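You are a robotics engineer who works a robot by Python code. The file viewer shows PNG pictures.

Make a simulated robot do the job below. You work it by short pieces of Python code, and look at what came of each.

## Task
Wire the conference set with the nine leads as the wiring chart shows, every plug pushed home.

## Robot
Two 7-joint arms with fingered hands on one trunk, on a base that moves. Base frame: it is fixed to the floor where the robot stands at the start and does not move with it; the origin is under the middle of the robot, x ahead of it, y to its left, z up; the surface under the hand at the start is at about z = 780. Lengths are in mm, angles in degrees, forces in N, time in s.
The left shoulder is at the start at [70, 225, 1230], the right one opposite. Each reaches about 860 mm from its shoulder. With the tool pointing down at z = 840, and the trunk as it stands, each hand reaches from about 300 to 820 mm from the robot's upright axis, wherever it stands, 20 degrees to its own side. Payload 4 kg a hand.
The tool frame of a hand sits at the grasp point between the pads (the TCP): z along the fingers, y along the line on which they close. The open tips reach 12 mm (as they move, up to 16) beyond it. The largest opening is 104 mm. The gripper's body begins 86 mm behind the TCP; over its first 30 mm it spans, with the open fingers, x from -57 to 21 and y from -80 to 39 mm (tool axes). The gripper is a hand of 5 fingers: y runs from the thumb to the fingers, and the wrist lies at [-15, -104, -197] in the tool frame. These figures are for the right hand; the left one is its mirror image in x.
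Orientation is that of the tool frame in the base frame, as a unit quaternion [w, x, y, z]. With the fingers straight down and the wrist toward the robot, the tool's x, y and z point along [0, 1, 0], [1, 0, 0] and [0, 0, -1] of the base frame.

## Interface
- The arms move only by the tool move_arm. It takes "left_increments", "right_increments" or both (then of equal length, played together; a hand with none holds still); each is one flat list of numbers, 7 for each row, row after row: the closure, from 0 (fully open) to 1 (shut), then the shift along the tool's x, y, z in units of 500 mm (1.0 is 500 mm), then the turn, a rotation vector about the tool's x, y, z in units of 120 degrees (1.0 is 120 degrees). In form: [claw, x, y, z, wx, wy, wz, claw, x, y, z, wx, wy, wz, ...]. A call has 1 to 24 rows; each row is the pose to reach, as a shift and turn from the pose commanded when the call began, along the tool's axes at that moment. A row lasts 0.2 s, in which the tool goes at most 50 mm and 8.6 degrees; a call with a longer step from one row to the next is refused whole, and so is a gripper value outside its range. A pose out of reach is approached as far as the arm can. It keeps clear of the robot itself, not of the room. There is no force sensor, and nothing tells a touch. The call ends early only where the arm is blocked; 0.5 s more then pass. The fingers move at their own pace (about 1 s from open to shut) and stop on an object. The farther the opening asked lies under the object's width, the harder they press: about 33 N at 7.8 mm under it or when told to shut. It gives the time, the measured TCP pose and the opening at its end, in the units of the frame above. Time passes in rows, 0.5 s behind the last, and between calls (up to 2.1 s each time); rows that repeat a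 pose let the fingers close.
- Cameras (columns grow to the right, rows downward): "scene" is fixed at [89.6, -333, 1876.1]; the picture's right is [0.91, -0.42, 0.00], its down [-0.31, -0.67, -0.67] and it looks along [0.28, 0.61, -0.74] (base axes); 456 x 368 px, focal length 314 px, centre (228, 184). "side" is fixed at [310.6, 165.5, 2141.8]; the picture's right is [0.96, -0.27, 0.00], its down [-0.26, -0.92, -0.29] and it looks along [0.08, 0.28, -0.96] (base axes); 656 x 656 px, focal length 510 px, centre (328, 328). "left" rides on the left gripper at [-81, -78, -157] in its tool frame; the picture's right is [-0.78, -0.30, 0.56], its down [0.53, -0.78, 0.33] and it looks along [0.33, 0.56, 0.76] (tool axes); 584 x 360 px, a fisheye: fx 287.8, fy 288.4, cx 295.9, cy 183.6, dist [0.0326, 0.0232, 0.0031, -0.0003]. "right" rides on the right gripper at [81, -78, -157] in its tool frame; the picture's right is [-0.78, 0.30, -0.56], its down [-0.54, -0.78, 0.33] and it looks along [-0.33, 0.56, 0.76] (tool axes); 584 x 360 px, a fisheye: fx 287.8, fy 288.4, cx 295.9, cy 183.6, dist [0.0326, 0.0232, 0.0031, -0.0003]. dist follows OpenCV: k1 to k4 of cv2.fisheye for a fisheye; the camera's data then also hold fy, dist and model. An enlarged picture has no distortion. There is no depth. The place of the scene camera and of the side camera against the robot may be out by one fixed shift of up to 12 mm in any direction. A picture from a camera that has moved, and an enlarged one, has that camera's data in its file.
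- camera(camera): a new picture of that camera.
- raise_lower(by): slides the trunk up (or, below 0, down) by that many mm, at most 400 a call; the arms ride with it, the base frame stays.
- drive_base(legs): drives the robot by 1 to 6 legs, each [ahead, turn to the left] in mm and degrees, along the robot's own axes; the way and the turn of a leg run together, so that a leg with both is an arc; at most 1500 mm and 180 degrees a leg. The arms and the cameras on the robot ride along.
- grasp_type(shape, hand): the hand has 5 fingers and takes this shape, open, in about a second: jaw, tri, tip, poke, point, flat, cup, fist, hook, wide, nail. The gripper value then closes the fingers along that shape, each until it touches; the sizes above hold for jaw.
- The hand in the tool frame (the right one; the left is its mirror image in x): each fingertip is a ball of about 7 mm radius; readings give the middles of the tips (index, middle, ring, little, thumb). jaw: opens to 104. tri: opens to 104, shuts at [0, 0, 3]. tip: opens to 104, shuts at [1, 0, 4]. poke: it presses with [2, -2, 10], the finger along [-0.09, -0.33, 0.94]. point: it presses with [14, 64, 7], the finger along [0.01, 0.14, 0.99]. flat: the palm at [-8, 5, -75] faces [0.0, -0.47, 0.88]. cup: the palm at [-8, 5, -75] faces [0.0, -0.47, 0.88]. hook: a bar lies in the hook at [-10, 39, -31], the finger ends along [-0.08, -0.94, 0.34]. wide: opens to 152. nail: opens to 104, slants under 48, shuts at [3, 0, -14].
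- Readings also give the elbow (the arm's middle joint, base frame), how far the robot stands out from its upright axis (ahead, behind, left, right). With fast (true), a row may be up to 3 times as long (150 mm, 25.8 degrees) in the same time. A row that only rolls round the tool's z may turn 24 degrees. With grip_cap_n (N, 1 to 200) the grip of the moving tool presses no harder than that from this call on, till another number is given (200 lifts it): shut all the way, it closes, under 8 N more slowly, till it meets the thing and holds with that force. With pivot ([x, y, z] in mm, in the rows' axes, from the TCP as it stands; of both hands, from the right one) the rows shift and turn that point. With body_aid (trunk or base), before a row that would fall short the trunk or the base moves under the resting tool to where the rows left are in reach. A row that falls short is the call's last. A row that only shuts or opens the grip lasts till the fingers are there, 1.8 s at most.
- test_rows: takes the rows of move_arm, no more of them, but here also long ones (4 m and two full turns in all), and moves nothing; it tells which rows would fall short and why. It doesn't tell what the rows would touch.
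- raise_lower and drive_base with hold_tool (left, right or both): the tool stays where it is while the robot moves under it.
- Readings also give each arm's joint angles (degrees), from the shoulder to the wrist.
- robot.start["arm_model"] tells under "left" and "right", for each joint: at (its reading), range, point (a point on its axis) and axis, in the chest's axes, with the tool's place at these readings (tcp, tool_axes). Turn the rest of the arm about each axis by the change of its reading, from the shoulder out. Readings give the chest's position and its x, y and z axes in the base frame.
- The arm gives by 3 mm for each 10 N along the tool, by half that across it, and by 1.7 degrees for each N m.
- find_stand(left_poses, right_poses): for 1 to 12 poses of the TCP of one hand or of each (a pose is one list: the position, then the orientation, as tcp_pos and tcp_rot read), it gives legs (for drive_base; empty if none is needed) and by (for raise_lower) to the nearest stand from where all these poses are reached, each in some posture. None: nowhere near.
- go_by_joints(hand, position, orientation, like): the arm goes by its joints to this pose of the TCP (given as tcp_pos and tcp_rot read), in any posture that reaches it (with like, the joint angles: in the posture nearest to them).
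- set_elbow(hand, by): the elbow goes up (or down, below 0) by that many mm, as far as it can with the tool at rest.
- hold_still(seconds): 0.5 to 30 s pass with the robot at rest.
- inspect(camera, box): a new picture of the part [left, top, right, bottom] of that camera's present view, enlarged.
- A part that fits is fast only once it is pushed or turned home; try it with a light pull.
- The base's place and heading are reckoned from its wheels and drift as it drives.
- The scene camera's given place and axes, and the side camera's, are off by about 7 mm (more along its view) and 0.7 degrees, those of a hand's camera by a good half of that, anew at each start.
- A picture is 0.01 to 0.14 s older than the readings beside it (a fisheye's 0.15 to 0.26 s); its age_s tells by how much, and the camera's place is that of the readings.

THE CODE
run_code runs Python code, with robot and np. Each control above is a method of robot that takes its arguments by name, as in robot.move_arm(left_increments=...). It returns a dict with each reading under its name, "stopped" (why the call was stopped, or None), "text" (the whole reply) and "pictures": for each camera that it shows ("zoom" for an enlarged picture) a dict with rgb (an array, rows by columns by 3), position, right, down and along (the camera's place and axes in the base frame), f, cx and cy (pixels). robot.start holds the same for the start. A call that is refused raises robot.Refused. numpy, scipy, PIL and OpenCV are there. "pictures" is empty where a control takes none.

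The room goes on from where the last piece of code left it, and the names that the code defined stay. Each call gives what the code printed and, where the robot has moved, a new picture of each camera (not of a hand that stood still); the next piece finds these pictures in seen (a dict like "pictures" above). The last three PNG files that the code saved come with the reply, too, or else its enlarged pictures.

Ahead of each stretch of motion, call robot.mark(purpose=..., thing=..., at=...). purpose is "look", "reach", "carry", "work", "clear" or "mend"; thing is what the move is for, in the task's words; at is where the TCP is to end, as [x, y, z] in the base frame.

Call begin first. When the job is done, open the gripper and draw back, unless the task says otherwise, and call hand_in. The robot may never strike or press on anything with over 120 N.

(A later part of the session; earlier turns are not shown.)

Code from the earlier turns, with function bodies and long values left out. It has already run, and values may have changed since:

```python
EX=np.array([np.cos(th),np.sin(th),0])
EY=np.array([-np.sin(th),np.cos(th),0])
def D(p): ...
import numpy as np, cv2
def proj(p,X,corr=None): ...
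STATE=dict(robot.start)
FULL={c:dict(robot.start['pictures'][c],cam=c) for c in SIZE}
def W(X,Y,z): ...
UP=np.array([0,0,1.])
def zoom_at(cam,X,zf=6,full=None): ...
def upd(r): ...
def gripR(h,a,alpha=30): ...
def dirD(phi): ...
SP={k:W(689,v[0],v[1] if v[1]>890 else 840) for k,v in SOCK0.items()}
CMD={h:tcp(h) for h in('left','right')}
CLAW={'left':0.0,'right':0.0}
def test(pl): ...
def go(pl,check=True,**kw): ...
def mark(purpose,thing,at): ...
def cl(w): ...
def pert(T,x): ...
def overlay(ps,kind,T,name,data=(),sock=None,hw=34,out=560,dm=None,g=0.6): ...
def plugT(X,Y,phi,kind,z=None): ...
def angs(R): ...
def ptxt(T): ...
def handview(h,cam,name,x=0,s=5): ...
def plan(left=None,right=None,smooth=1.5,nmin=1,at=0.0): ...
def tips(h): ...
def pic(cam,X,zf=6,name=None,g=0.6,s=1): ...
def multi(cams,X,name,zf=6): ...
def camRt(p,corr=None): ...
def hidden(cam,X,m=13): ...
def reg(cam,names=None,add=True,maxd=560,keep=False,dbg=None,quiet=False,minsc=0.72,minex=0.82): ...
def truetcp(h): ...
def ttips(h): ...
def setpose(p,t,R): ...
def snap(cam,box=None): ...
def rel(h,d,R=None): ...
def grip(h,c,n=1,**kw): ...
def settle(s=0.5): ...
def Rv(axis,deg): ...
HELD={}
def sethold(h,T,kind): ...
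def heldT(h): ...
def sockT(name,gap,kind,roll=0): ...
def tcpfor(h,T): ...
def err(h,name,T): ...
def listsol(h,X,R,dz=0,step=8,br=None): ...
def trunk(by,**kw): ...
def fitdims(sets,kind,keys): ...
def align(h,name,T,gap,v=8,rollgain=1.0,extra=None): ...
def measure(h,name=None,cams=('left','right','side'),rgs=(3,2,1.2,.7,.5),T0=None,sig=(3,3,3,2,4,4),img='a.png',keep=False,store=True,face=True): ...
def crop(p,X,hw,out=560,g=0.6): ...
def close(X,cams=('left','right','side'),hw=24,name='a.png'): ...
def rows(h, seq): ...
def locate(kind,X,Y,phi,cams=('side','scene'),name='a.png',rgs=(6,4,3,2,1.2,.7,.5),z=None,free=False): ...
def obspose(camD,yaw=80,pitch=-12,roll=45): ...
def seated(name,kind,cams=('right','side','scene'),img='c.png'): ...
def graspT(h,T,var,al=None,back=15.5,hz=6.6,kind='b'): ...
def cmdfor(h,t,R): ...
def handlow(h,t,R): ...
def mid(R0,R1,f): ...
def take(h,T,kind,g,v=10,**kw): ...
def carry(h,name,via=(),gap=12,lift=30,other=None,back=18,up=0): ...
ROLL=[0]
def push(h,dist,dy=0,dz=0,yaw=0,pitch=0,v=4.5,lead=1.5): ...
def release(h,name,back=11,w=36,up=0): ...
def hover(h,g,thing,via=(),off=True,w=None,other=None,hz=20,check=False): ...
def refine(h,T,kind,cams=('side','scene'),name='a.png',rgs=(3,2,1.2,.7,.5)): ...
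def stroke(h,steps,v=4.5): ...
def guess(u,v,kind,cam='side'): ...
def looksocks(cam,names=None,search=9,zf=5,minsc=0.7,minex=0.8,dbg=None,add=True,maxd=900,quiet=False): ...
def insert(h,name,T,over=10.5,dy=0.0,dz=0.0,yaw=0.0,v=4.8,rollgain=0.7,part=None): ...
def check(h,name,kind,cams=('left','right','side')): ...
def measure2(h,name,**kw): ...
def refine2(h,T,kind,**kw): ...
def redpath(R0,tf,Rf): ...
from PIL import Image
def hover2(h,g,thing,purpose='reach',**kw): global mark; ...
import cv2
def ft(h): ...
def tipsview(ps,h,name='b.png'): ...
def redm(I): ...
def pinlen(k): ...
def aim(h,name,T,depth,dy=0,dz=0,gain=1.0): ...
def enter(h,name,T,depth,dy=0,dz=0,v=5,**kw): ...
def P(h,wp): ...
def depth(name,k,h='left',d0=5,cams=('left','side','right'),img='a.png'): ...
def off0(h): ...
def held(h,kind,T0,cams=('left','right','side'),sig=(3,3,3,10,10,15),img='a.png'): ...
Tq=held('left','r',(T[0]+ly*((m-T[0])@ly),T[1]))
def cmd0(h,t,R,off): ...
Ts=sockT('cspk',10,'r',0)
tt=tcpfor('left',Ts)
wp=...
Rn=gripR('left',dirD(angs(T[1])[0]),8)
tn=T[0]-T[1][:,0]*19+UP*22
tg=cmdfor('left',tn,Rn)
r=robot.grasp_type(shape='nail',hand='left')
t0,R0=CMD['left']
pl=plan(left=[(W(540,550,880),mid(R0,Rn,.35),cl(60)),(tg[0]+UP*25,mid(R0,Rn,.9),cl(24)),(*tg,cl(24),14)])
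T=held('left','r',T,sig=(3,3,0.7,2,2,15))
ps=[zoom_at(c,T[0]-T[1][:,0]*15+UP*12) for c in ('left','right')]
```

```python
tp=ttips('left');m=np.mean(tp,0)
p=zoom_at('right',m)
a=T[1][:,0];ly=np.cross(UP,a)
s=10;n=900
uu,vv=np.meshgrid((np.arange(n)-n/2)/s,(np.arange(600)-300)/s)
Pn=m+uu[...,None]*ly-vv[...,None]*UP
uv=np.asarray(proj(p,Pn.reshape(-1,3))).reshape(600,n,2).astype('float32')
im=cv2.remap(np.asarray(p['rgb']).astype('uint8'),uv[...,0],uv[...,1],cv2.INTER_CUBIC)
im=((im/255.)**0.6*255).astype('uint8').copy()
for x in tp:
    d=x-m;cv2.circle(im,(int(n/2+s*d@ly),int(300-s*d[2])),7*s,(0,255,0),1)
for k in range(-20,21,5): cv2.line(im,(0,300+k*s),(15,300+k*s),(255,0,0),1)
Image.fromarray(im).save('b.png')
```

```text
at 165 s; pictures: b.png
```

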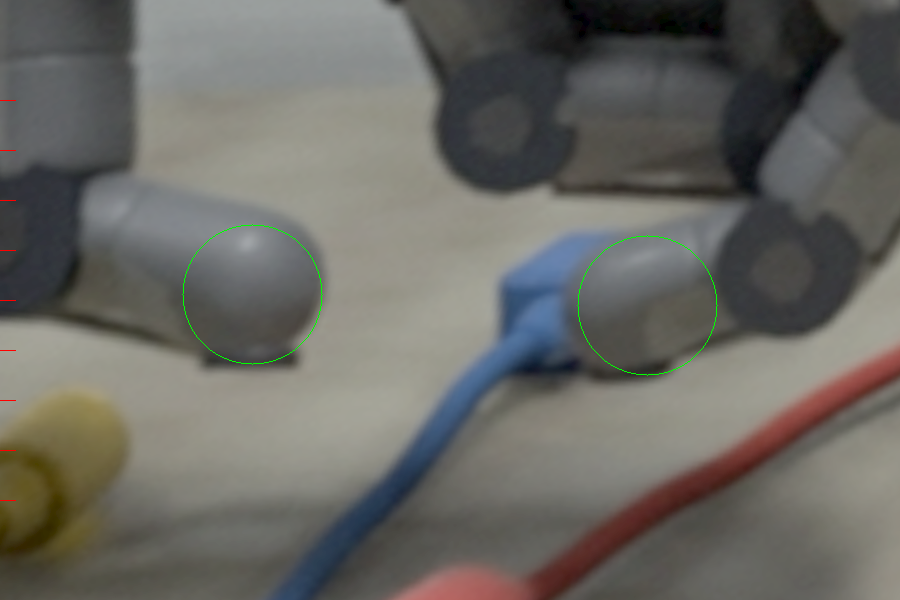

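```python
t0,R0=CMD['left'];ly=np.cross(UP,T[1][:,0]);ly/=np.linalg.norm(ly)
seq=[(-0.5,-8,24),(-0.5,-19,24),(0.5,-27,24),(4,-29.5,19),(6.5,-31.5,19),(7,-33.6,19),(7,-33.8,19)]
wp=[(t0+ly*a+UP*z,R0,cl(w)) for a,z,w in seq]
wp+=[(wp[-1][0],R0,1.0)]
mark('mend','red lead',wp[-1][0])
go(P('left',wp),grip_cap_n=12)
settle();print(ft('left'))
m=np.array(ttips('left')).mean(0)
Tq=held('left','r',(T[0]+ly*((m-T[0])@ly),T[1]))
def endon(h,T,cam='right',name='b.png',s=10):
    tp=ttips(h);m=np.mean(tp,0);p=zoom_at(cam,m);a=T[1][:,0];ly=np.cross(UP,a);n=900
    uu,vv=np.meshgrid((np.arange(n)-n/2)/s,(np.arange(600)-300)/s)
    Pn=m+uu[...,None]*ly-vv[...,None]*UP
    uv=np.asarray(proj(p,Pn.reshape(-1,3))).reshape(600,n,2).astype('float32')
    im=cv2.remap(np.asarray(p['rgb']).astype('uint8'),uv[...,0],uv[...,1],cv2.INTER_CUBIC)
    im=((im/255.)**0.6*255).astype('uint8').copy()
    for x in tp:
        d=x-m;cv2.circle(im,(int(n/2+s*d@ly),int(300-s*d[2])),7*s,(0,255,0),1)
    Image.fromarray(im).save(name)
endon('left',Tq)
```

```text
left tcp [443.3 485.2 773.5] off cmd [-2.99, -1.51, -0.34] 0.24 deg w 9.7 q [-27, 19, 56, 84, 68, -69, -57] elb [ 127  329 1011] chest z 1289.0 t 167.1
(array([ -4.1,   9.4, -12.7]), array([ -2. , -13.3, -15.4]), 23.0, 6.0)
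shoulder [439.39, 468.19, 786.03] yaw/pitch/roll [-98.3, -0.5, 0.0] [0.3 0.2 0.5 0.  0.3 0.2] [('left', 135, 0.11), ('right', 106, 0.08), ('side', 142, 0.17)]
tips in plug [[-14.7, 12.6, 0.4], [-17.5, -10.1, 2.8]]
at 168 s; pictures: scene, left, side, a.png, b.png
```

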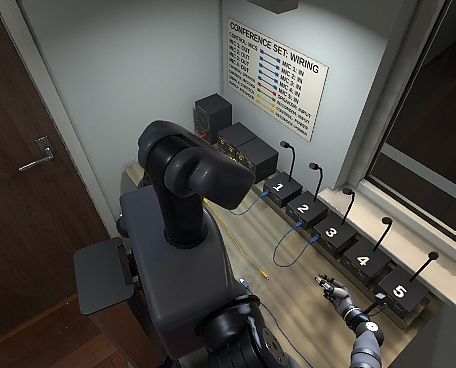

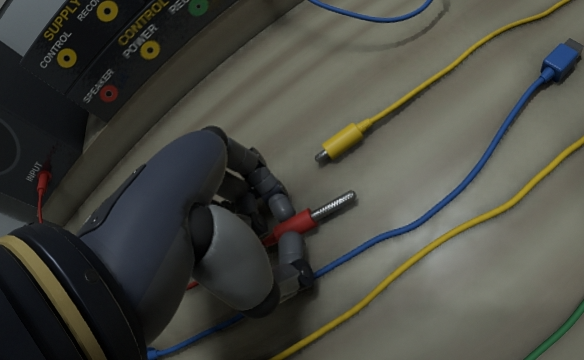

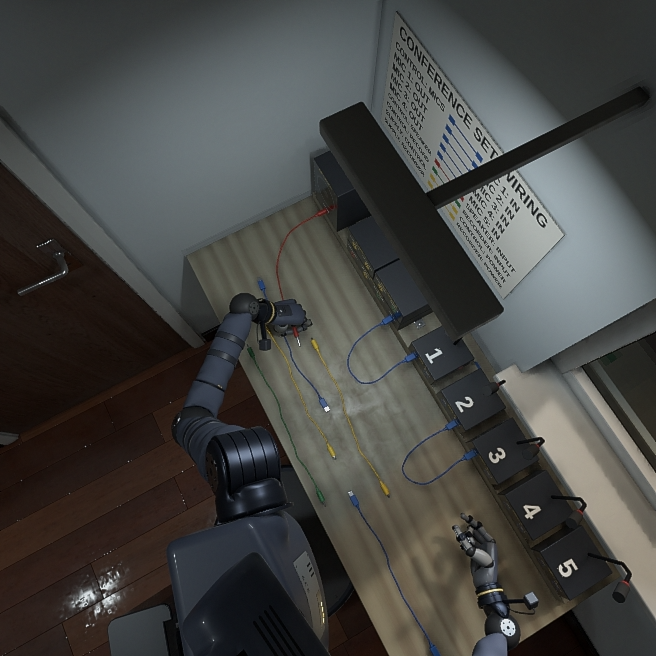

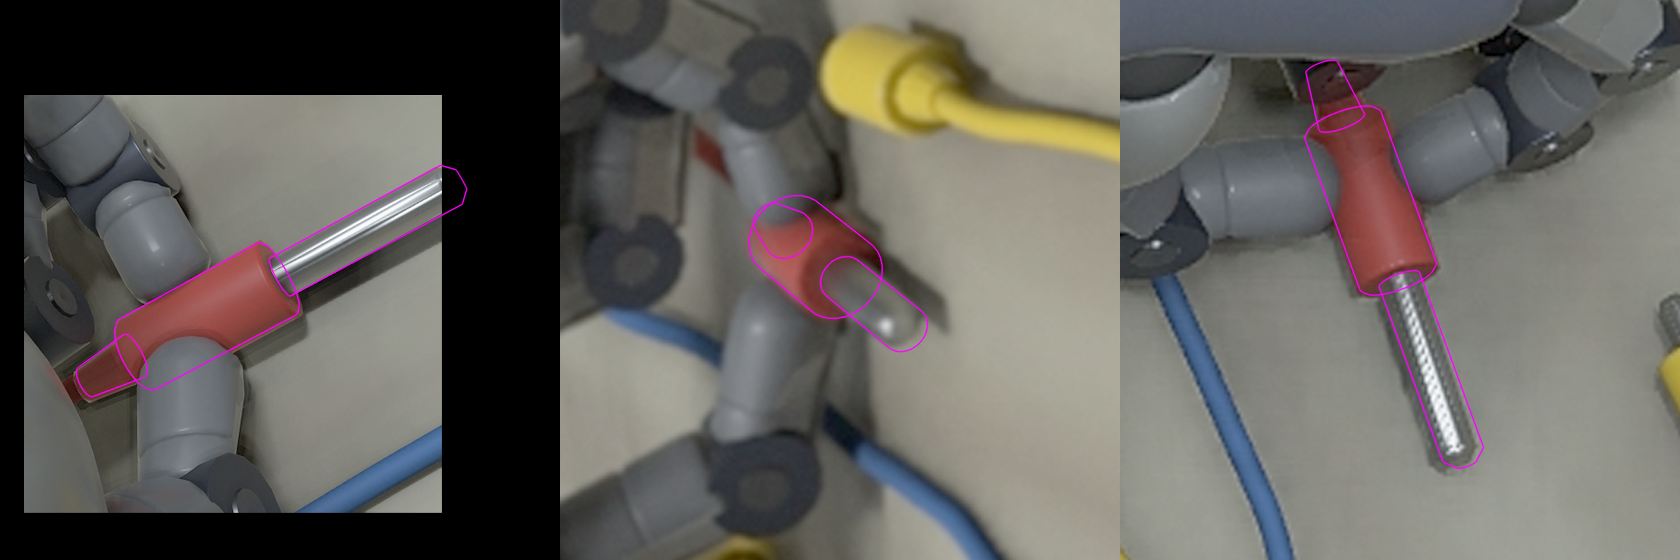

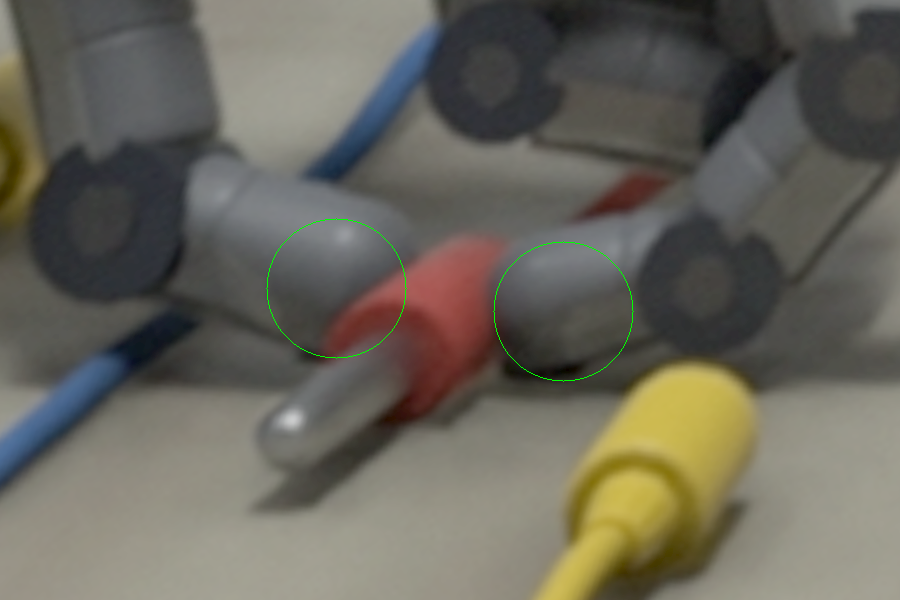

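```python
sethold('left',Tq,'r')
def lift(h,dz=24,thing='lead'):
    t0,R0=CMD[h]
    go(P(h,[(t0+UP*z,R0,CLAW[h]) for z in np.r_[6,14,np.arange(24,dz+1,12)]]))
    f=ft(h);print(f);return f[2]>18.5
Ts=sockT('cspk',10,'r',0);tg=cmdfor('left',*tcpfor('left',Ts))
print(D(tg[0]),handlow('left',*tg))
mark('carry','red lead',tg[0])
if lift('left'):
    t0,R0=CMD['left']
    wp=[(W(490,525,845),mid(R0,tg[1],.35)),(W(560,575,850),mid(R0,tg[1],.8)),(tg[0]-EX*18,mid(R0,tg[1],.98)),(*tg,None,14)]
    if go(plan(left=wp)):
        print(ft('left'))
        T,ps=measure2('left','cspk')
```

```text
[622.9 589.9 840.8] {'cam': [681, 505, 1021], 'wrist': [577, 486, 1033], 'idxPIP': [623, 626, 872], 'littleDIP': [575, 590, 874]}
left tcp [443.9 485.6 798.2] off cmd [-2.39, -1.14, 0.36] 0.43 deg w 5.8 q [-28, 20, 58, 88, 68, -71, -54] elb [ 120  331 1017] chest z 1289.0 t 168.7
(array([ -4.8,   9.2, -12.7]), array([ -1.8, -12.9, -14.5]), 22.4, 5.8)
left tcp [619.9 590.9 842. ] off cmd [-3.02, 0.96, 1.18] 0.25 deg w 5.7 q [18, 18, 55, 76, -27, -68, 50] elb [ 355  268 1000] chest z 1289.7 t 172.1
(array([ -4.8,   9.2, -12.7]), array([ -3.9, -13.2, -14.9]), 22.5, 5.7)
left 0 [-0.0, -0.0, 0.0, 0.0, -0.0, 0.0] | right 7 [0.74, -0.09, 0.94, -0.04, 0.16, -0.01] | 
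tip off socket (X,Y,z) [-10.96, 4.39, 1.45]  yaw/pitch/roll [1.4, 3.7, 0.2] sd [0.3, 0.3, 0.3, 0.0, 0.3, 0.3] [('left', 142, 0.13), ('right', 181, 0.08), ('side', 53, 0.08)] [[-0.6, -0.1, 1.5], [0.1, -0.0, -0.2], [-0.0, 0.0, 0.0]]
moved in hand [0.6, 0.8, -0.3] [-0.0, -3.6, 1.3] tips in plug [[-14.3, 11.9, 1.8], [-16.2, -10.4, 3.9]]
at 173 s; pictures: scene, left, side, a.png
```

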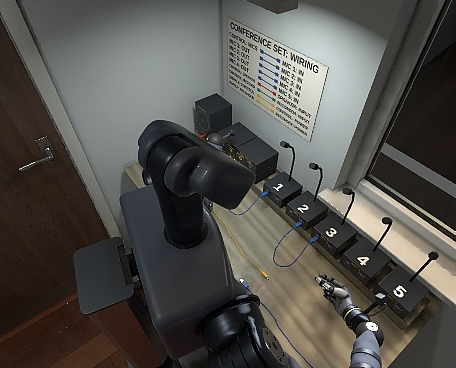

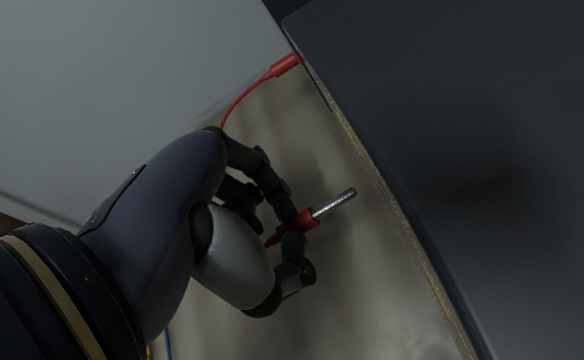

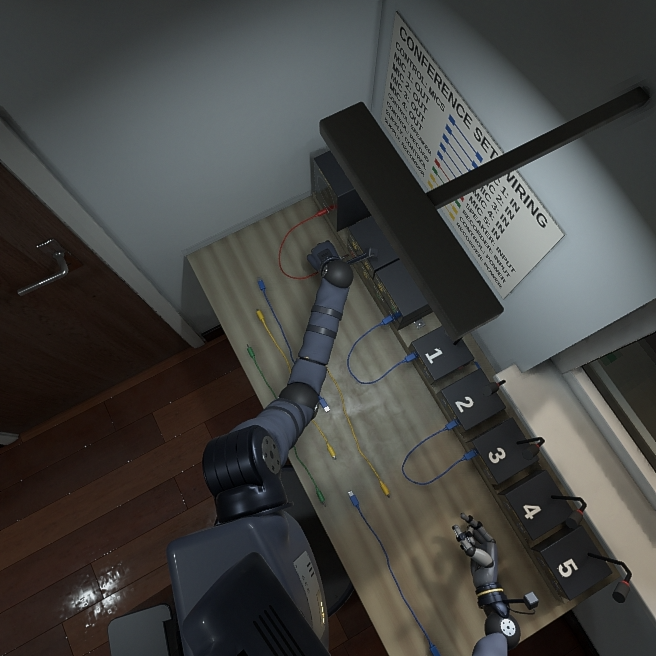

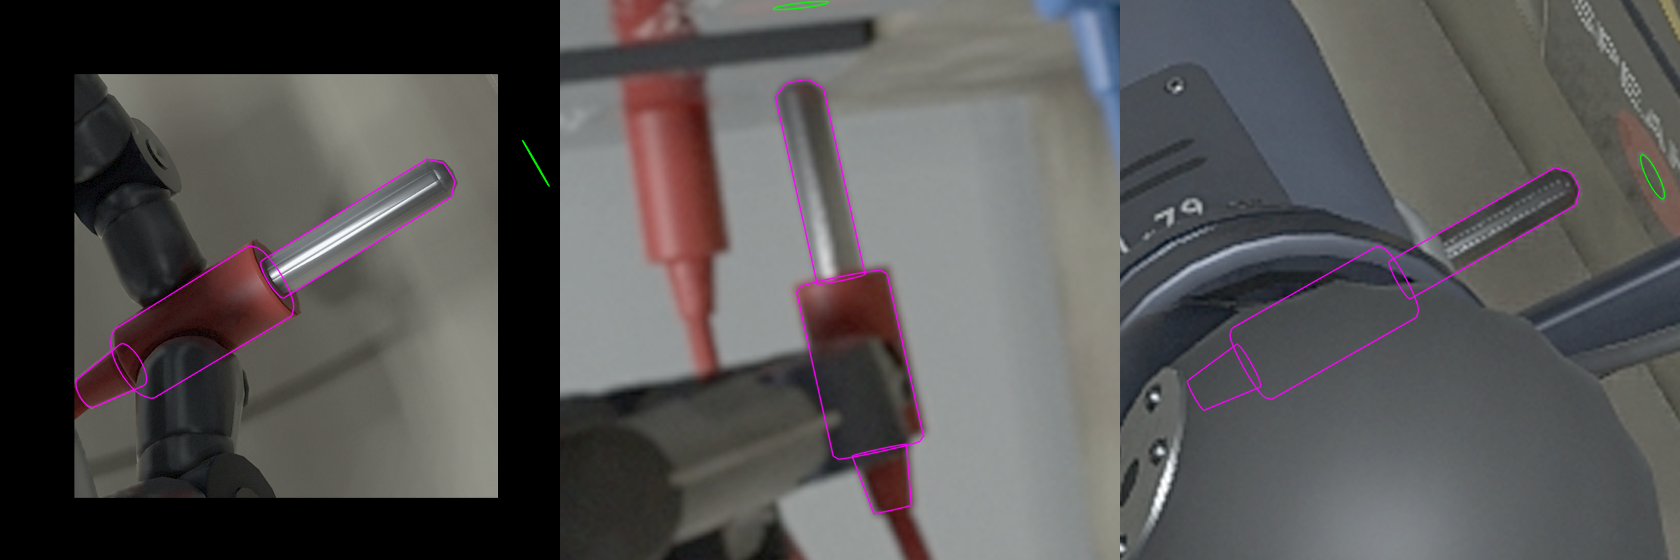

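```python
NAMEK={'r':'red lead','g':'green lead','y':'yellow lead','b':'blue lead'}
def enter2(h,name,T,depth,pb=0,dy=0,dz=0,pg=0.0,v=4.5,**kw):
    """yaw is aligned in full, pitch by the share pg; past the mouth the pinch goes onto the axis and the hand tilts back by pb"""
    k=HELD[h][2];a=T[1][:,0];L=pinlen(k);tip=T[0]+a*L
    yaw,pit=angs(T[1])[:2]
    m=np.mean(ttips(h),0);b=(tip-m)@a;m=tip-a*b
    Q=Rv(EY,pit*pg)@Rv(UP,-yaw);t0,R0=CMD[h];S=SP[name]+EY*dy+UP*dz
    gap=-D(tip-SP[name])[0]
    def at(d): return S+EX*d+Q@(t0-tip),Q@R0
    Q2=Rv(-EY,pb)@Q
    def on(d,f=1): 
        Qf=Rv(-EY,pb*f)@Q;return S+EX*(d-b)+Qf@(t0-m),Qf@R0
    wp=[(*at(-max(gap-5,3.5)),None,3.5),(*at(1.5),None,v),(*on(depth),None,v)]
    mark('work',NAMEK[k],wp[-1][0])
    return go(plan(**{h:wp},smooth=1),**kw)
print(D(Rv(EY,3.7)@T[1][:,0]))
enter2('left','cspk',T,12,pb=5,pg=0.3)
print(ft('left'))
T,ps=measure2('left','cspk')
```

```text
[ 1.  0. -0.]
left tcp [642.8 585.8 842.4] off cmd [-3.72, -0.86, 0.09] 0.41 deg w 5.7 q [19, 18, 55, 74, -25, -65, 50] elb [361 268 998] chest z 1289.7 t 174.3
(array([ -4.8,   9.2, -12.7]), array([ -3.9, -13.2, -14.9]), 22.5, 5.7)
left 0 [0.0, 0.0, 0.0, 0.0, -0.0, 0.0] | right 7 [0.73, -0.25, 0.98, -0.04, 0.17, -0.03] | 
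tip off socket (X,Y,z) [10.89, -1.87, 0.75]  yaw/pitch/roll [0.1, 0.9, -0.3] sd [0.3, 0.4, 0.3, 0.0, 0.4, 0.5] [('left', 86, 0.09), ('right', 139, 0.07), ('side', 14, 0.04)] [[-0.0, 0.4, 0.9], [0.0, -0.0, -0.1], [0.0, -0.0, -0.0]]
moved in hand [-0.2, -0.0, -1.9] [-0.0, 6.7, -0.1] tips in plug [[-14.5, 11.9, 2.0], [-16.6, -10.4, 3.9]]
at 175 s; pictures: scene, left, side, a.png
```

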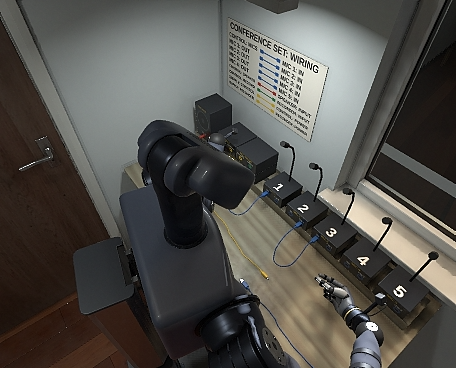

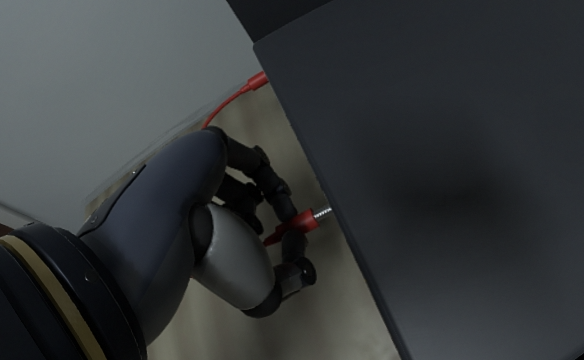

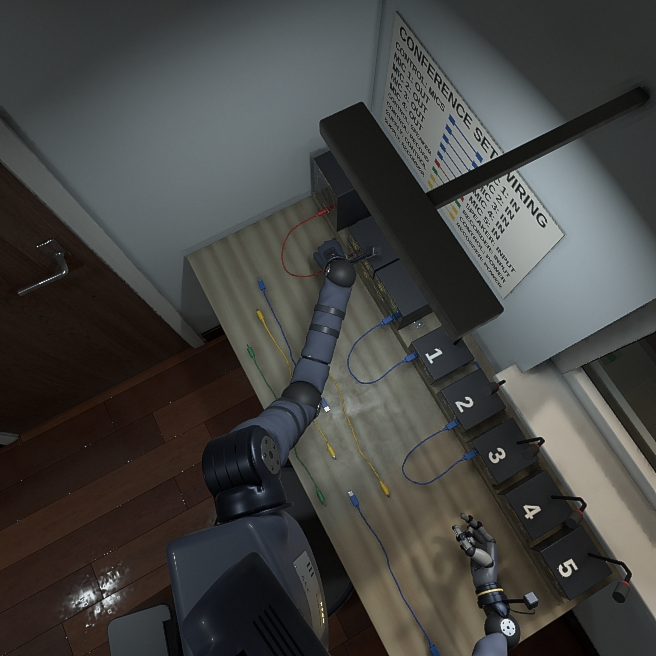

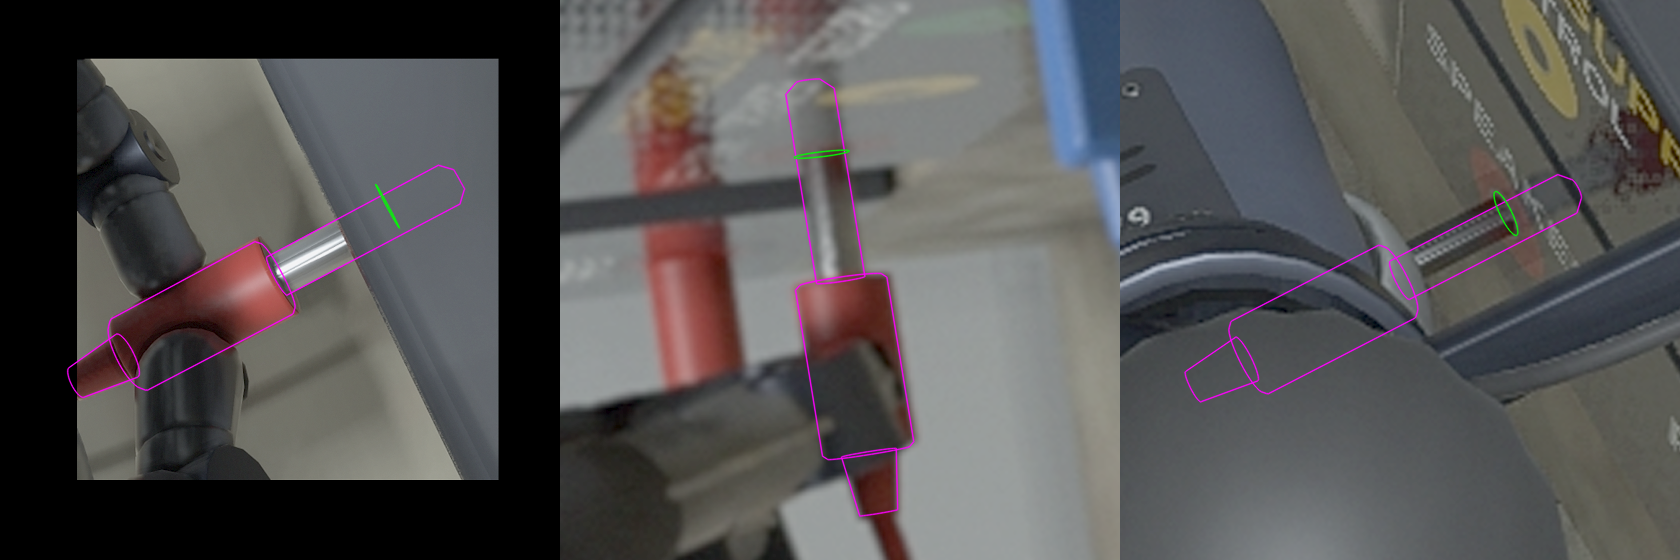

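```python
t0,R0=CMD['left']
mark('work','red lead',t0+EX*27)
wp=[(t0-UP*0.7,R0,1.0)]+[(t0+EX*d-UP*1.2,R0,1.0) for d in (3,8,13,16)]
go(P('left',wp),grip_cap_n=25)
settle();print(ft('left'))
Tp=depth('cspk','r',d0=8,cams=('left','right'))
```

```text
left tcp [653.8 586.6 841.9] off cmd [-8.67, -0.07, 0.79] 0.37 deg w 5.6 q [21, 18, 54, 71, -26, -64, 52] elb [ 368  269 1004] chest z 1290.9 t 176.1
(array([ -4.1,   8.6, -12.2]), array([ -2.7, -12.5, -15. ]), 21.3, 5.6)
shoulder off [-10.4  -0.1  -1.2] [-0.8  0.5  0. ] sd 0.46625201473844086 [('left', 1, 0.01), ('right', 109, 0.09)]
tips [array([-12.7,   9.9,   2.1]), array([-15. , -11.2,   4.5])]
at 177 s; pictures: scene, left, side, a.png
```

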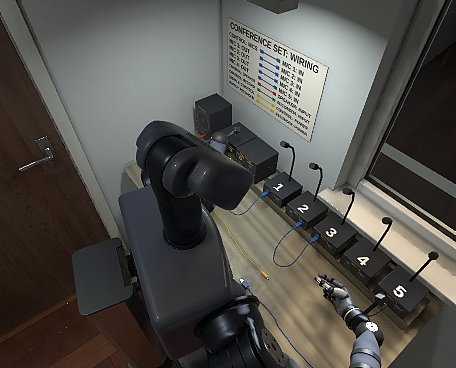

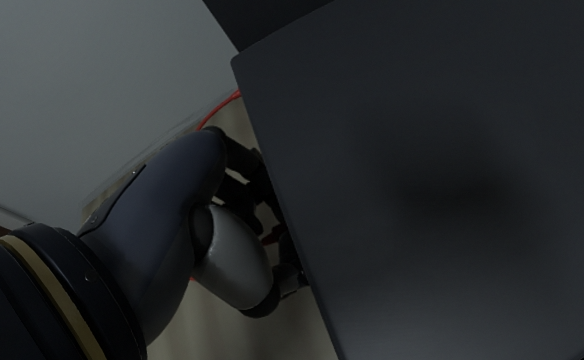

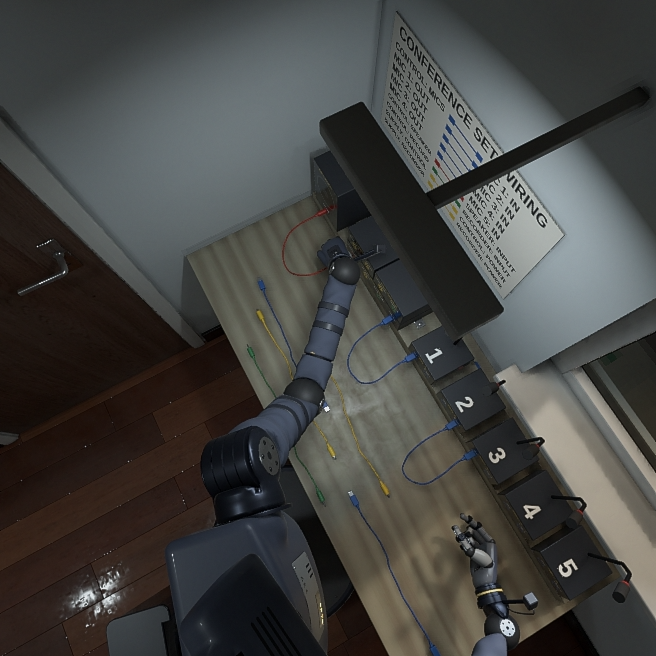

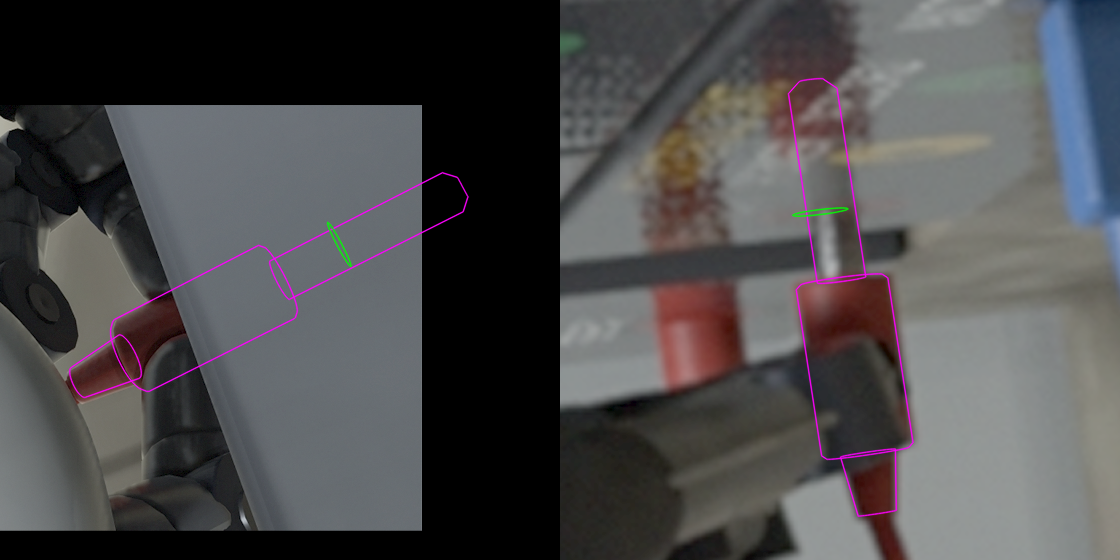

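```python
t0,R0=CMD['left']
mark('work','red lead',t0+EX*13)
wp=[(t0+EX*d-UP*0.3,R0,1.0) for d in (3,7,10.5,13)]
go(P('left',wp))
settle();print(ft('left'))
Tp=depth('cspk','r',d0=1,cams=('right',))
pic('right',SP['cspk']-EX*30+UP*50,zf=4,name='b.png')
```

```text
left tcp [664.1 585.1 842.4] off cmd [-11.45, -1.56, 1.59] 0.55 deg w 5.6 q [23, 19, 53, 68, -27, -63, 53] elb [ 378  273 1012] chest z 1291.3 t 177.8
(array([ -4.1,   8.6, -12.2]), array([ -1.3, -11.4, -15. ]), 20.4, 5.6)
shoulder off [ 1.5 -0.2 -1.1] [ 0.4  1.2 -0. ] sd 0.7010261585127058 [('right', 43, 0.11)]
tips [array([-14.4,   8.9,   2.6]), array([-18.4, -11. ,   4.7])]
at 178 s; pictures: scene, left, side, a.png, b.png
```

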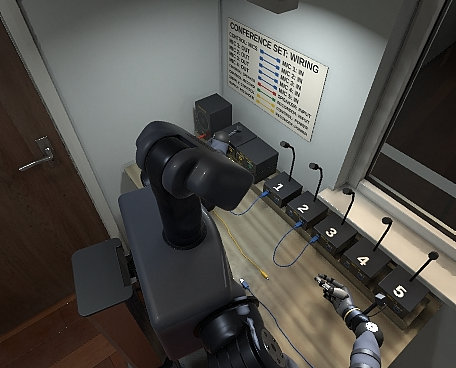

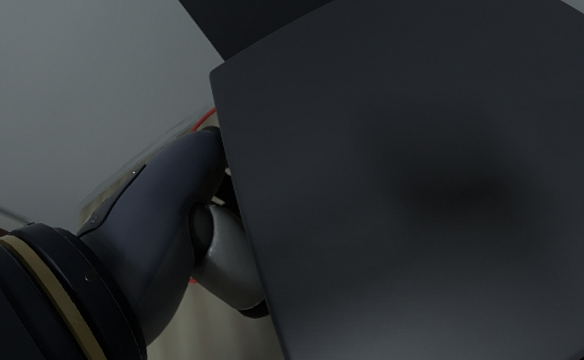

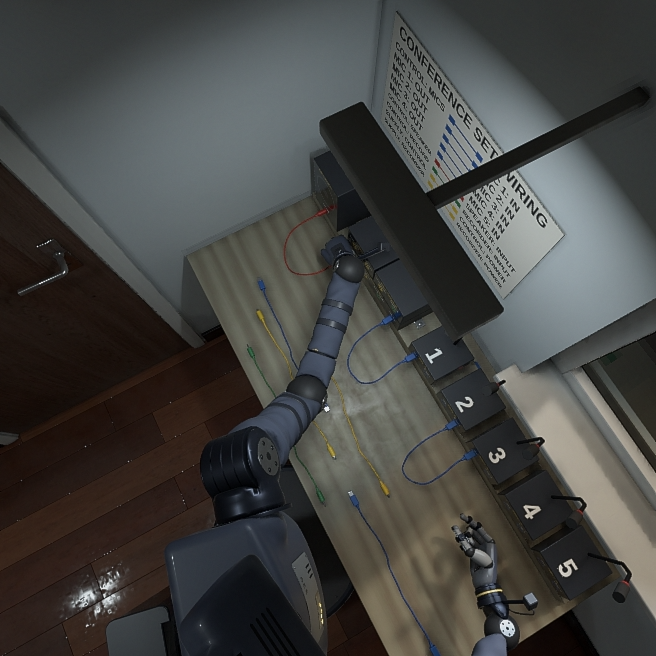

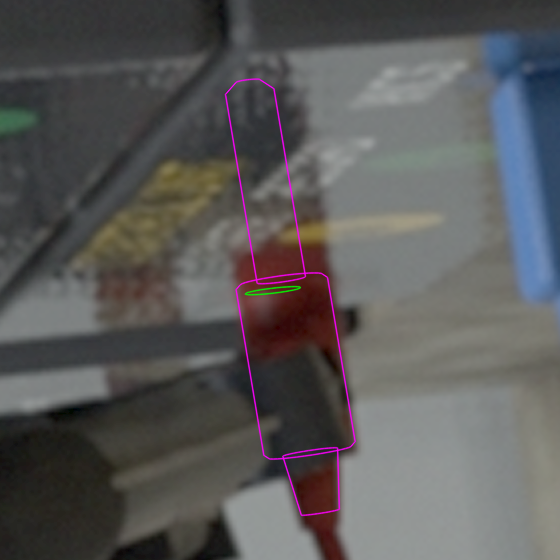

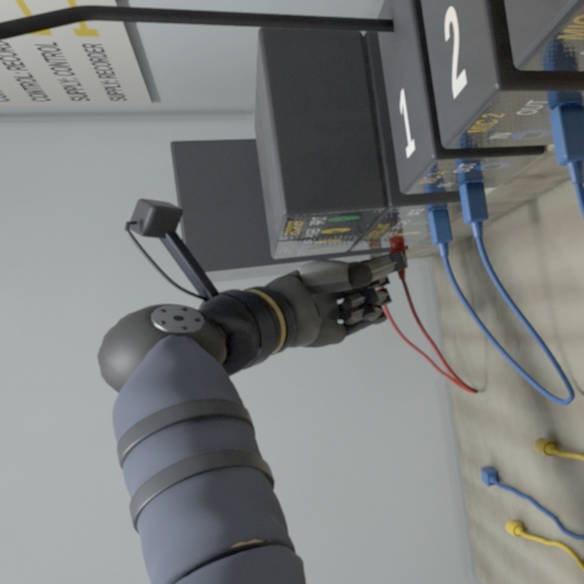

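```python
am=robot.start['arm_model']['left'];print(am['range'])
for nm,(X,Y,phi) in dict(y1L=(472,413,88),y2L=(377,570,88),gL=(307,488,89),y2R=(374,149,-90),y1R=(450,-5,-92),gR=(296,66,-91)).items():
    for al in (8,):
        R=gripR('left',dirD(phi),al);print(nm,al)
        try: listsol('left',W(X,Y,774),R)
        except Exception as e: print('err',e)
```

```text
95 -62 -87 101] elbow [355 139 991] chest [ 208  214 -300]
-28.0 [ 19  -5  88  95 -57 -92 104] elbow [326 145 980] chest [ 179  214 -311]
-20.0 [ 13  -4  81  95 -51 -97 108] elbow [298 154 971] chest [ 149  216 -320]
-12.0 [   7   -3   76   95  -45 -102  112] elbow [270 166 965] chest [ 119  222 -326]
-4.0 [   2   -2   70   95  -39 -106  117] elbow [243 182 961] chest [  89  231 -329]
4.0 [  -3    0   64   95  -32 -109  122] elbow [218 200 961] chest [  60  243 -329]
12.0 [  -8    2   59   95  -25 -112  127] elbow [194 220 964] chest [  33  258 -326]
100.0 [ -46   53   12   95   55  -94 -168] elbow [ 158  469 1146] chest [ -56  493 -144]
108.0 [ -48   59    8   95   60  -89 -165] elbow [ 176  482 1168] chest [ -41  510 -123]
116.0 [ -50   65    4   95   65  -83 -162] elbow [ 198  492 1188] chest [ -22  524 -103]
124.0 [ -50   70   -1   95   70  -78 -160] elbow [ 221  499 1207] chest [  0 536 -84]
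132.0 [ -48   76   -8   95   75  -72 -158] elbow [ 247  502 1225] chest [ 23 545 -66]
140.0 [ -40   82  -22   95   79  -66 -156] elbow [ 274  501 1240] chest [ 50 550 -51]
148.0 [   3   86  -71   95   84  -60 -155] elbow [ 302  497 1253] chest [ 78 552 -38]
y2R 8
L 328
4.0 [ -49  -17   15  125 -159   40  161] elbow [ -19  138 1069] chest [-156  131 -221]
60.0 [ -49   30  -14  125  158   41 -116] elbow [  58  383 1089] chest [-134  388 -201]
68.0 [ -46   37  -20  125  154   44 -106] elbow [  87  408 1094] chest [-111  418 -196]
76.0 [-43  43 -26 125 151  47 -97] elbow [ 119  428 1100] chest [ -84  445 -191]
84.0 [-38  49 -34 125 148  51 -89] elbow [ 154  444 1105] chest [ -54  468 -185]
92.0 [-30  54 -43 125 147  55 -81] elbow [ 190  454 1111] chest [ -21  486 -180]
100.0 [-21  59 -56 125 146  59 -74] elbow [ 228  460 1117] chest [  14  499 -174]
108.0 [ -8  62 -71 125 146  63 -67] elbow [ 266  460 1122] chest [  51  508 -168]
116.0 [  6  63 -88 125 147  67 -60] elbow [ 304  454 1128] chest [  89  511 -163]
124.0 [  21   62 -106  125  148   71  -54] elbow [ 340  444 1133] chest [ 126  508 -158]
132.0 [  34   59 -121  125  149   74  -47] elbow [ 375  428 1137] chest [ 164  501 -154]
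140.0 [  44   55 -134  125  151   78  -41] elbow [ 407  408 1141] chest [ 200  488 -150]
148.0 [  52   50 -144  125  153   81  -34] elbow [ 436  383 1145] chest [ 234  470 -147]
4.0 [-49 -17  15 125  20 -40 -18] elbow [ -19  138 1069] chest [-156  131 -221]
12.0 [-50 -10  10 125  14 -38  -7] elbow [ -23  176 1069] chest [-169  168 -221]
20.0 [-51  -3   6 125   8 -36   4] elbow [ -22  215 1071] chest [-176  205 -219]
28.0 [-52   3   2 125   2 -35  16] elbow [ -15  252 1073] chest [-178  243 -217]
36.0 [-52  10  -1 125  -4 -36  28] elbow [  -4  289 1076] chest [-175  281 -214]
44.0 [-51  16  -5 125 -11 -37  41] elbow [  12  323 1080] chest [-166  319 -210]
52.0 [-50  23  -9 125 -17 -38  52] elbow [  33  355 1084] chest [-153  354 -206]
60.0 [-49  30 -14 125 -21 -41  63] elbow [  58  383 1089] chest [-134  388 -201]
68.0 [-46  37 -20 125 -25 -44  73] elbow [  87  408 1094] chest [-111  418 -196]
76.0 [-43  43 -26 125 -28 -47  82] elbow [ 119  428 1100] chest [ -84  445 -191]
84.0 [-38  49 -34 125 -31 -51  90] elbow [ 154  444 1105] chest [ -54  468 -185]
92.0 [-30  54 -43 125 -32 -55  98] elbow [ 190  454 1111] chest [ -21  486 -180]
100.0 [-21  59 -56 125 -33 -59 105] elbow [ 228  460 1117] chest [  14  499 -174]
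108.0 [ -8  62 -71 125 -33 -63 112] elbow [ 266  460 1122] chest [  51  508 -168]
116.0 [  6  63 -88 125 -32 -67 119] elbow [ 304  454 1128] chest [  89  511 -163]
124.0 [  21   62 -106  125  -31  -71  125] elbow [ 340  444 1133] chest [ 126  508 -158]
132.0 [  34   59 -121  125  -30  -74  132] elbow [ 375  428 1137] chest [ 164  501 -154]
140.0 [  44   55 -134  125  -28  -78  138] elbow [ 407  408 1141] chest [ 200  488 -150]
148.0 [  52   50 -144  125  -26  -81  145] elbow [ 436  383 1145] chest [ 234  470 -147]
y1R 8
L 374
-36.0 [ -32  -12  -11  115  159   48 -160] elbow [  54  137 1009] chest [ -84  146 -281]
-28.0 [ -30   -6  -15  115  157   50 -152] elbow [ 66 170 999] chest [ -80  181 -291]
-20.0 [ -28    0  -20  115  156   53 -143] elbow [ 82 202 992] chest [ -71  215 -298]
-12.0 [ -26    5  -24  115  155   56 -136] elbow [102 231 987] chest [ -58  249 -303]
-4.0 [ -22   11  -29  115  155   59 -128] elbow [126 259 985] chest [ -41  281 -306]
4.0 [ -19   17  -35  115  156   61 -121] elbow [153 283 985] chest [ -20  310 -306]
12.0 [ -14   22  -41  115  156   64 -114] elbow [183 304 988] chest [   4  337 -303]
20.0 [  -9   26  -48  115  158   67 -107] elbow [215 320 993] chest [  31  360 -298]
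28.0 [  -3   31  -55  115  159   69 -100] elbow [ 248  333 1000] chest [  60  380 -291]
36.0 [  2  34 -63 115 161  72 -93] elbow [ 282  341 1010] chest [  92  396 -281]
-36.0 [-32 -12 -11 115 -20 -48  19] elbow [  54  137 1009] chest [ -84  146 -281]
-28.0 [-30  -6 -15 115 -22 -50  27] elbow [ 66 170 999] chest [ -80  181 -291]
-20.0 [-28   0 -20 115 -23 -53  36] elbow [ 82 202 992] chest [ -71  215 -298]
-12.0 [-26   5 -24 115 -24 -56  43] elbow [102 231 987] chest [ -58  249 -303]
-4.0 [-22  11 -29 115 -24 -59  51] elbow [126 259 985] chest [ -41  281 -306]
4.0 [-19  17 -35 115 -23 -61  58] elbow [153 283 985] chest [ -20  310 -306]
12.0 [-14  22 -41 115 -23 -64  65] elbow [183 304 988] chest [   4  337 -303]
20.0 [ -9  26 -48 115 -21 -67  72] elbow [215 320 993] chest [  31  360 -298]
28.0 [ -3  31 -55 115 -20 -69  79] elbow [ 248  333 1000] chest [  60  380 -291]
36.0 [  2  34 -63 115 -18 -72  86] elbow [ 282  341 1010] chest [  92  396 -281]
44.0 [ 10  36 -72 115 -16 -74  93] elbow [ 316  345 1021] chest [ 124  407 -270]
52.0 [ 18  38 -82 115 -14 -76 100] elbow [ 350  343 1035] chest [ 157  413 -256]
60.0 [ 26  38 -91 115 -12 -77 107] elbow [ 382  338 1050] chest [ 190  414 -241]
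68.0 [  35   37 -101  115   -9  -79  114] elbow [ 413  327 1066] chest [ 223  411 -225]
76.0 [  42   35 -110  115   -7  -80  121] elbow [ 441  312 1083] chest [ 254  403 -208]
84.0 [  50   33 -119  115   -4  -80  128] elbow [ 466  294 1101] chest [ 283  390 -190]
92.0 [  56   29 -127  115   -1  -81  135] elbow [ 488  271 1119] chest [ 309  373 -172]
100.0 [  62   25 -134  115    1  -81  142] elbow [ 506  245 1137] chest [ 332  352 -154]
108.0 [  66   20 -141  115    4  -80  149] elbow [ 520  217 1155] chest [ 352  327 -137]
gR 8
L 333
-36.0 [-30  40 -57 124 133  66 -85] elbow [ 144  402 1060] chest [ -55  425 -231]
-28.0 [-22  43 -67 124 135  71 -79] elbow [ 181  407 1055] chest [ -20  438 -235]
-20.0 [-13  45 -77 124 136  76 -74] elbow [ 219  407 1052] chest [  17  446 -239]
-12.0 [ -3  46 -88 124 139  81 -68] elbow [ 257  402 1050] chest [  54  449 -241]
-4.0 [  6  45 -99 124 141  85 -63] elbow [ 294  391 1049] chest [  93  447 -242]
4.0 [  15   44 -110  124  144   90  -57] elbow [ 329  376 1049] chest [ 130  440 -242]
12.0 [  24   41 -120  124  148   94  -51] elbow [ 361  356 1050] chest [ 166  428 -241]
20.0 [  31   37 -129  124  152   97  -44] elbow [ 391  332 1052] chest [ 200  411 -239]
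28.0 [  37   32 -136  124  156  100  -38] elbow [ 417  305 1056] chest [ 232  390 -235]
36.0 [  42   27 -143  124  161  103  -31] elbow [ 438  274 1061] chest [ 260  364 -231]
-36.0 [-30  40 -57 124 -46 -66  94] elbow [ 144  402 1060] chest [ -55  425 -231]
-28.0 [-22  43 -67 124 -44 -71 100] elbow [ 181  407 1055] chest [ -20  438 -235]
-20.0 [-13  45 -77 124 -43 -76 105] elbow [ 219  407 1052] chest [  17  446 -239]
-12.0 [ -3  46 -88 124 -40 -81 111] elbow [ 257  402 1050] chest [  54  449 -241]
-4.0 [  6  45 -99 124 -38 -85 116] elbow [ 294  391 1049] chest [  93  447 -242]
4.0 [  15   44 -110  124  -35  -90  122] elbow [ 329  376 1049] chest [ 130  440 -242]
12.0 [  24   41 -120  124  -31  -94  128] elbow [ 361  356 1050] chest [ 166  428 -241]
20.0 [  31   37 -129  124  -27  -97  135] elbow [ 391  332 1052] chest [ 200  411 -239]
28.0 [  37   32 -136  124  -23 -100  141] elbow [ 417  305 1056] chest [ 232  390 -235]
36.0 [  42   27 -143  124  -18 -103  148] elbow [ 438  274 1061] chest [ 260  364 -231]
at 178 s; pictures: none, as the robot has not moved
```

```python
print(am['range'])
import io,contextlib
def ls(h,X,R,dz=0,step=16):
    f=io.StringIO()
    with contextlib.redirect_stdout(f): listsol(h,X,R,dz=dz,step=step)
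    for l in f.getvalue().splitlines(): print('  ',l.split(' chest')[0])
for nm,(X,Y,phi) in dict(y1L=(472,413,88),y2L=(377,570,88),gL=(307,488,89)).items():
    print(nm); ls('left',W(X,Y,774),gripR('left',dirD(phi),8))
```

```text
[[-66.0, 170.0], [-23.0, 147.0], [-147.0, 147.0], [2.0, 144.0], [-164.0, 164.0], [-115.0, 115.0], [-172.0, 172.0]]
y1L
   L 515
   -28.0 [ 22  -3  61  80 125 107 -50] elbow [355 148 990]
   68.0 [  -2   47   -9   80 -131  111   12] elbow [ 283  412 1066]
   84.0 [   2   57  -25   80 -118  102   18] elbow [ 306  439 1106]
   100.0 [  14   64  -49   80 -105   93   22] elbow [ 336  453 1147]
   116.0 [ 38  69 -83  80 -93  82  24] elbow [ 372  454 1186]
   132.0 [  64   66 -120   80  -81   72   24] elbow [ 411  440 1220]
   -28.0 [  22   -3   61   80  -54 -107  129] elbow [355 148 990]
   68.0 [  -2   47   -9   80   48 -111 -167] elbow [ 283  412 1066]
   84.0 [   2   57  -25   80   61 -102 -161] elbow [ 306  439 1106]
   100.0 [  14   64  -49   80   74  -93 -157] elbow [ 336  453 1147]
   116.0 [  38   69  -83   80   86  -82 -155] elbow [ 372  454 1186]
   132.0 [  64   66 -120   80   98  -71 -155] elbow [ 411  440 1220]
y2L
   L 539
   -28.0 [ 23  11  84  72 120  92 -69] elbow [ 366  236 1000]
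   -12.0 [ 14  13  73  72 133 100 -63] elbow [324 255 986]
   4.0 [  5  17  62  72 148 106 -55] elbow [284 282 984]
   68.0 [ -22   43   22   72 -147  106  -16] elbow [ 204  424 1070]
   84.0 [ -26   52   12   72 -133   99   -8] elbow [ 211  453 1107]
   100.0 [ -28   61    1   72 -119   92   -2] elbow [ 230  476 1146]
   116.0 [ -26   70  -13   72 -107   83    1] elbow [ 258  489 1182]
   132.0 [ -9  79 -43  72 -94  73   3] elbow [ 294  492 1214]
   148.0 [  45   81 -110   72  -82   63    2] elbow [ 335  485 1239]
   -28.0 [ 23  11  84  72 -59 -92 110] elbow [ 366  236 1000]
   -12.0 [  14   13   73   72  -46 -100  116] elbow [324 255 986]
   4.0 [   5   17   62   72  -31 -106  124] elbow [284 282 984]
   20.0 [  -2   22   51   72  -15 -110  133] elbow [250 316 992]
   36.0 [ -10   28   42   72    0 -111  144] elbow [ 224  352 1010]
   52.0 [ -16   35   32   72   16 -110  154] elbow [ 208  389 1036]
   68.0 [ -22   43   22   72   32 -106  163] elbow [ 204  424 1070]
gL
   L 459
   -28.0 [ 19  -5  88  95 122  92 -75] elbow [326 145 980]
   -12.0 [  7  -3  76  95 134 102 -67] elbow [270 166 965]
   4.0 [ -3   0  64  95 147 109 -57] elbow [218 200 961]
   68.0 [ -36   32   27   95 -149  111   -6] elbow [ 118  391 1060]
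   84.0 [ -42   42   19   95 -136  103    3] elbow [ 131  434 1102]
   100.0 [ -46   53   12   95 -124   94   11] elbow [ 158  469 1146]
   116.0 [ -50   65    4   95 -114   83   17] elbow [ 198  492 1188]
   132.0 [ -48   76   -8   95 -104   72   21] elbow [ 247  502 1225]
   148.0 [  3  86 -71  95 -95  60  24] elbow [ 302  497 1253]
   -28.0 [ 19  -5  88  95 -57 -92 104] elbow [326 145 980]
   -12.0 [   7   -3   76   95  -45 -102  112] elbow [270 166 965]
   4.0 [  -3    0   64   95  -32 -109  122] elbow [218 200 961]
   100.0 [ -46   53   12   95   55  -94 -168] elbow [ 158  469 1146]
   116.0 [ -50   65    4   95   65  -83 -162] elbow [ 198  492 1188]
   132.0 [ -48   76   -8   95   75  -72 -158] elbow [ 247  502 1225]
   148.0 [   3   86  -71   95   84  -60 -155] elbow [ 302  497 1253]
at 178 s; pictures: none, as the robot has not moved
```

```python
FULL['right']=snap('right');FULL['side']=snap('side')
Ty=held('left','y',plugT(472,413,88,'y',786.3),cams=('right',),sig=(6,0.5,0.5,2,2,15))
def ngrasp(h,T,al=8,back=17,dz=1.2):
    """true TCP pose for the nail pinch (variant I): tips' middle 'back' behind the shoulder and dz over the axis"""
    a=dirD(angs(T[1])[0]);R=gripR(h,a,al);mloc=np.array([-2.5 if h=='left' else 2.5,-0.3,-14.0])
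    return T[0]-a*back+UP*dz-R@mloc,R
g=ngrasp('left',Ty);t0,R0=CMD['left']
gh=(g[0]+UP*22+EX*3.2+EY*1,g[1])
wp=[(t0-EX*8,R0,cl(26),6),(t0-EX*14+UP*35,R0,cl(26),18),(W(570,520,880),mid(R0,gh[1],.35),cl(26)),(gh[0]+UP*40+EX*10,mid(R0,gh[1],.9),cl(22)),(*gh,cl(22),14)]
pl=plan(left=wp);print(len(pl['left'][0]),test(pl))
```

```text
shoulder [472.9, 431.31, 786.27] yaw/pitch/roll [88.6, 0.8, -0.0] [2.2 0.4 0.4 0.  0.8 0.7] [('right', 73, 0.02)]
tips in plug [[167.5, -188.9, 65.6], [147.5, -185.4, 68.0]]
19 True
at 178 s; pictures: scene, side, a.png
```

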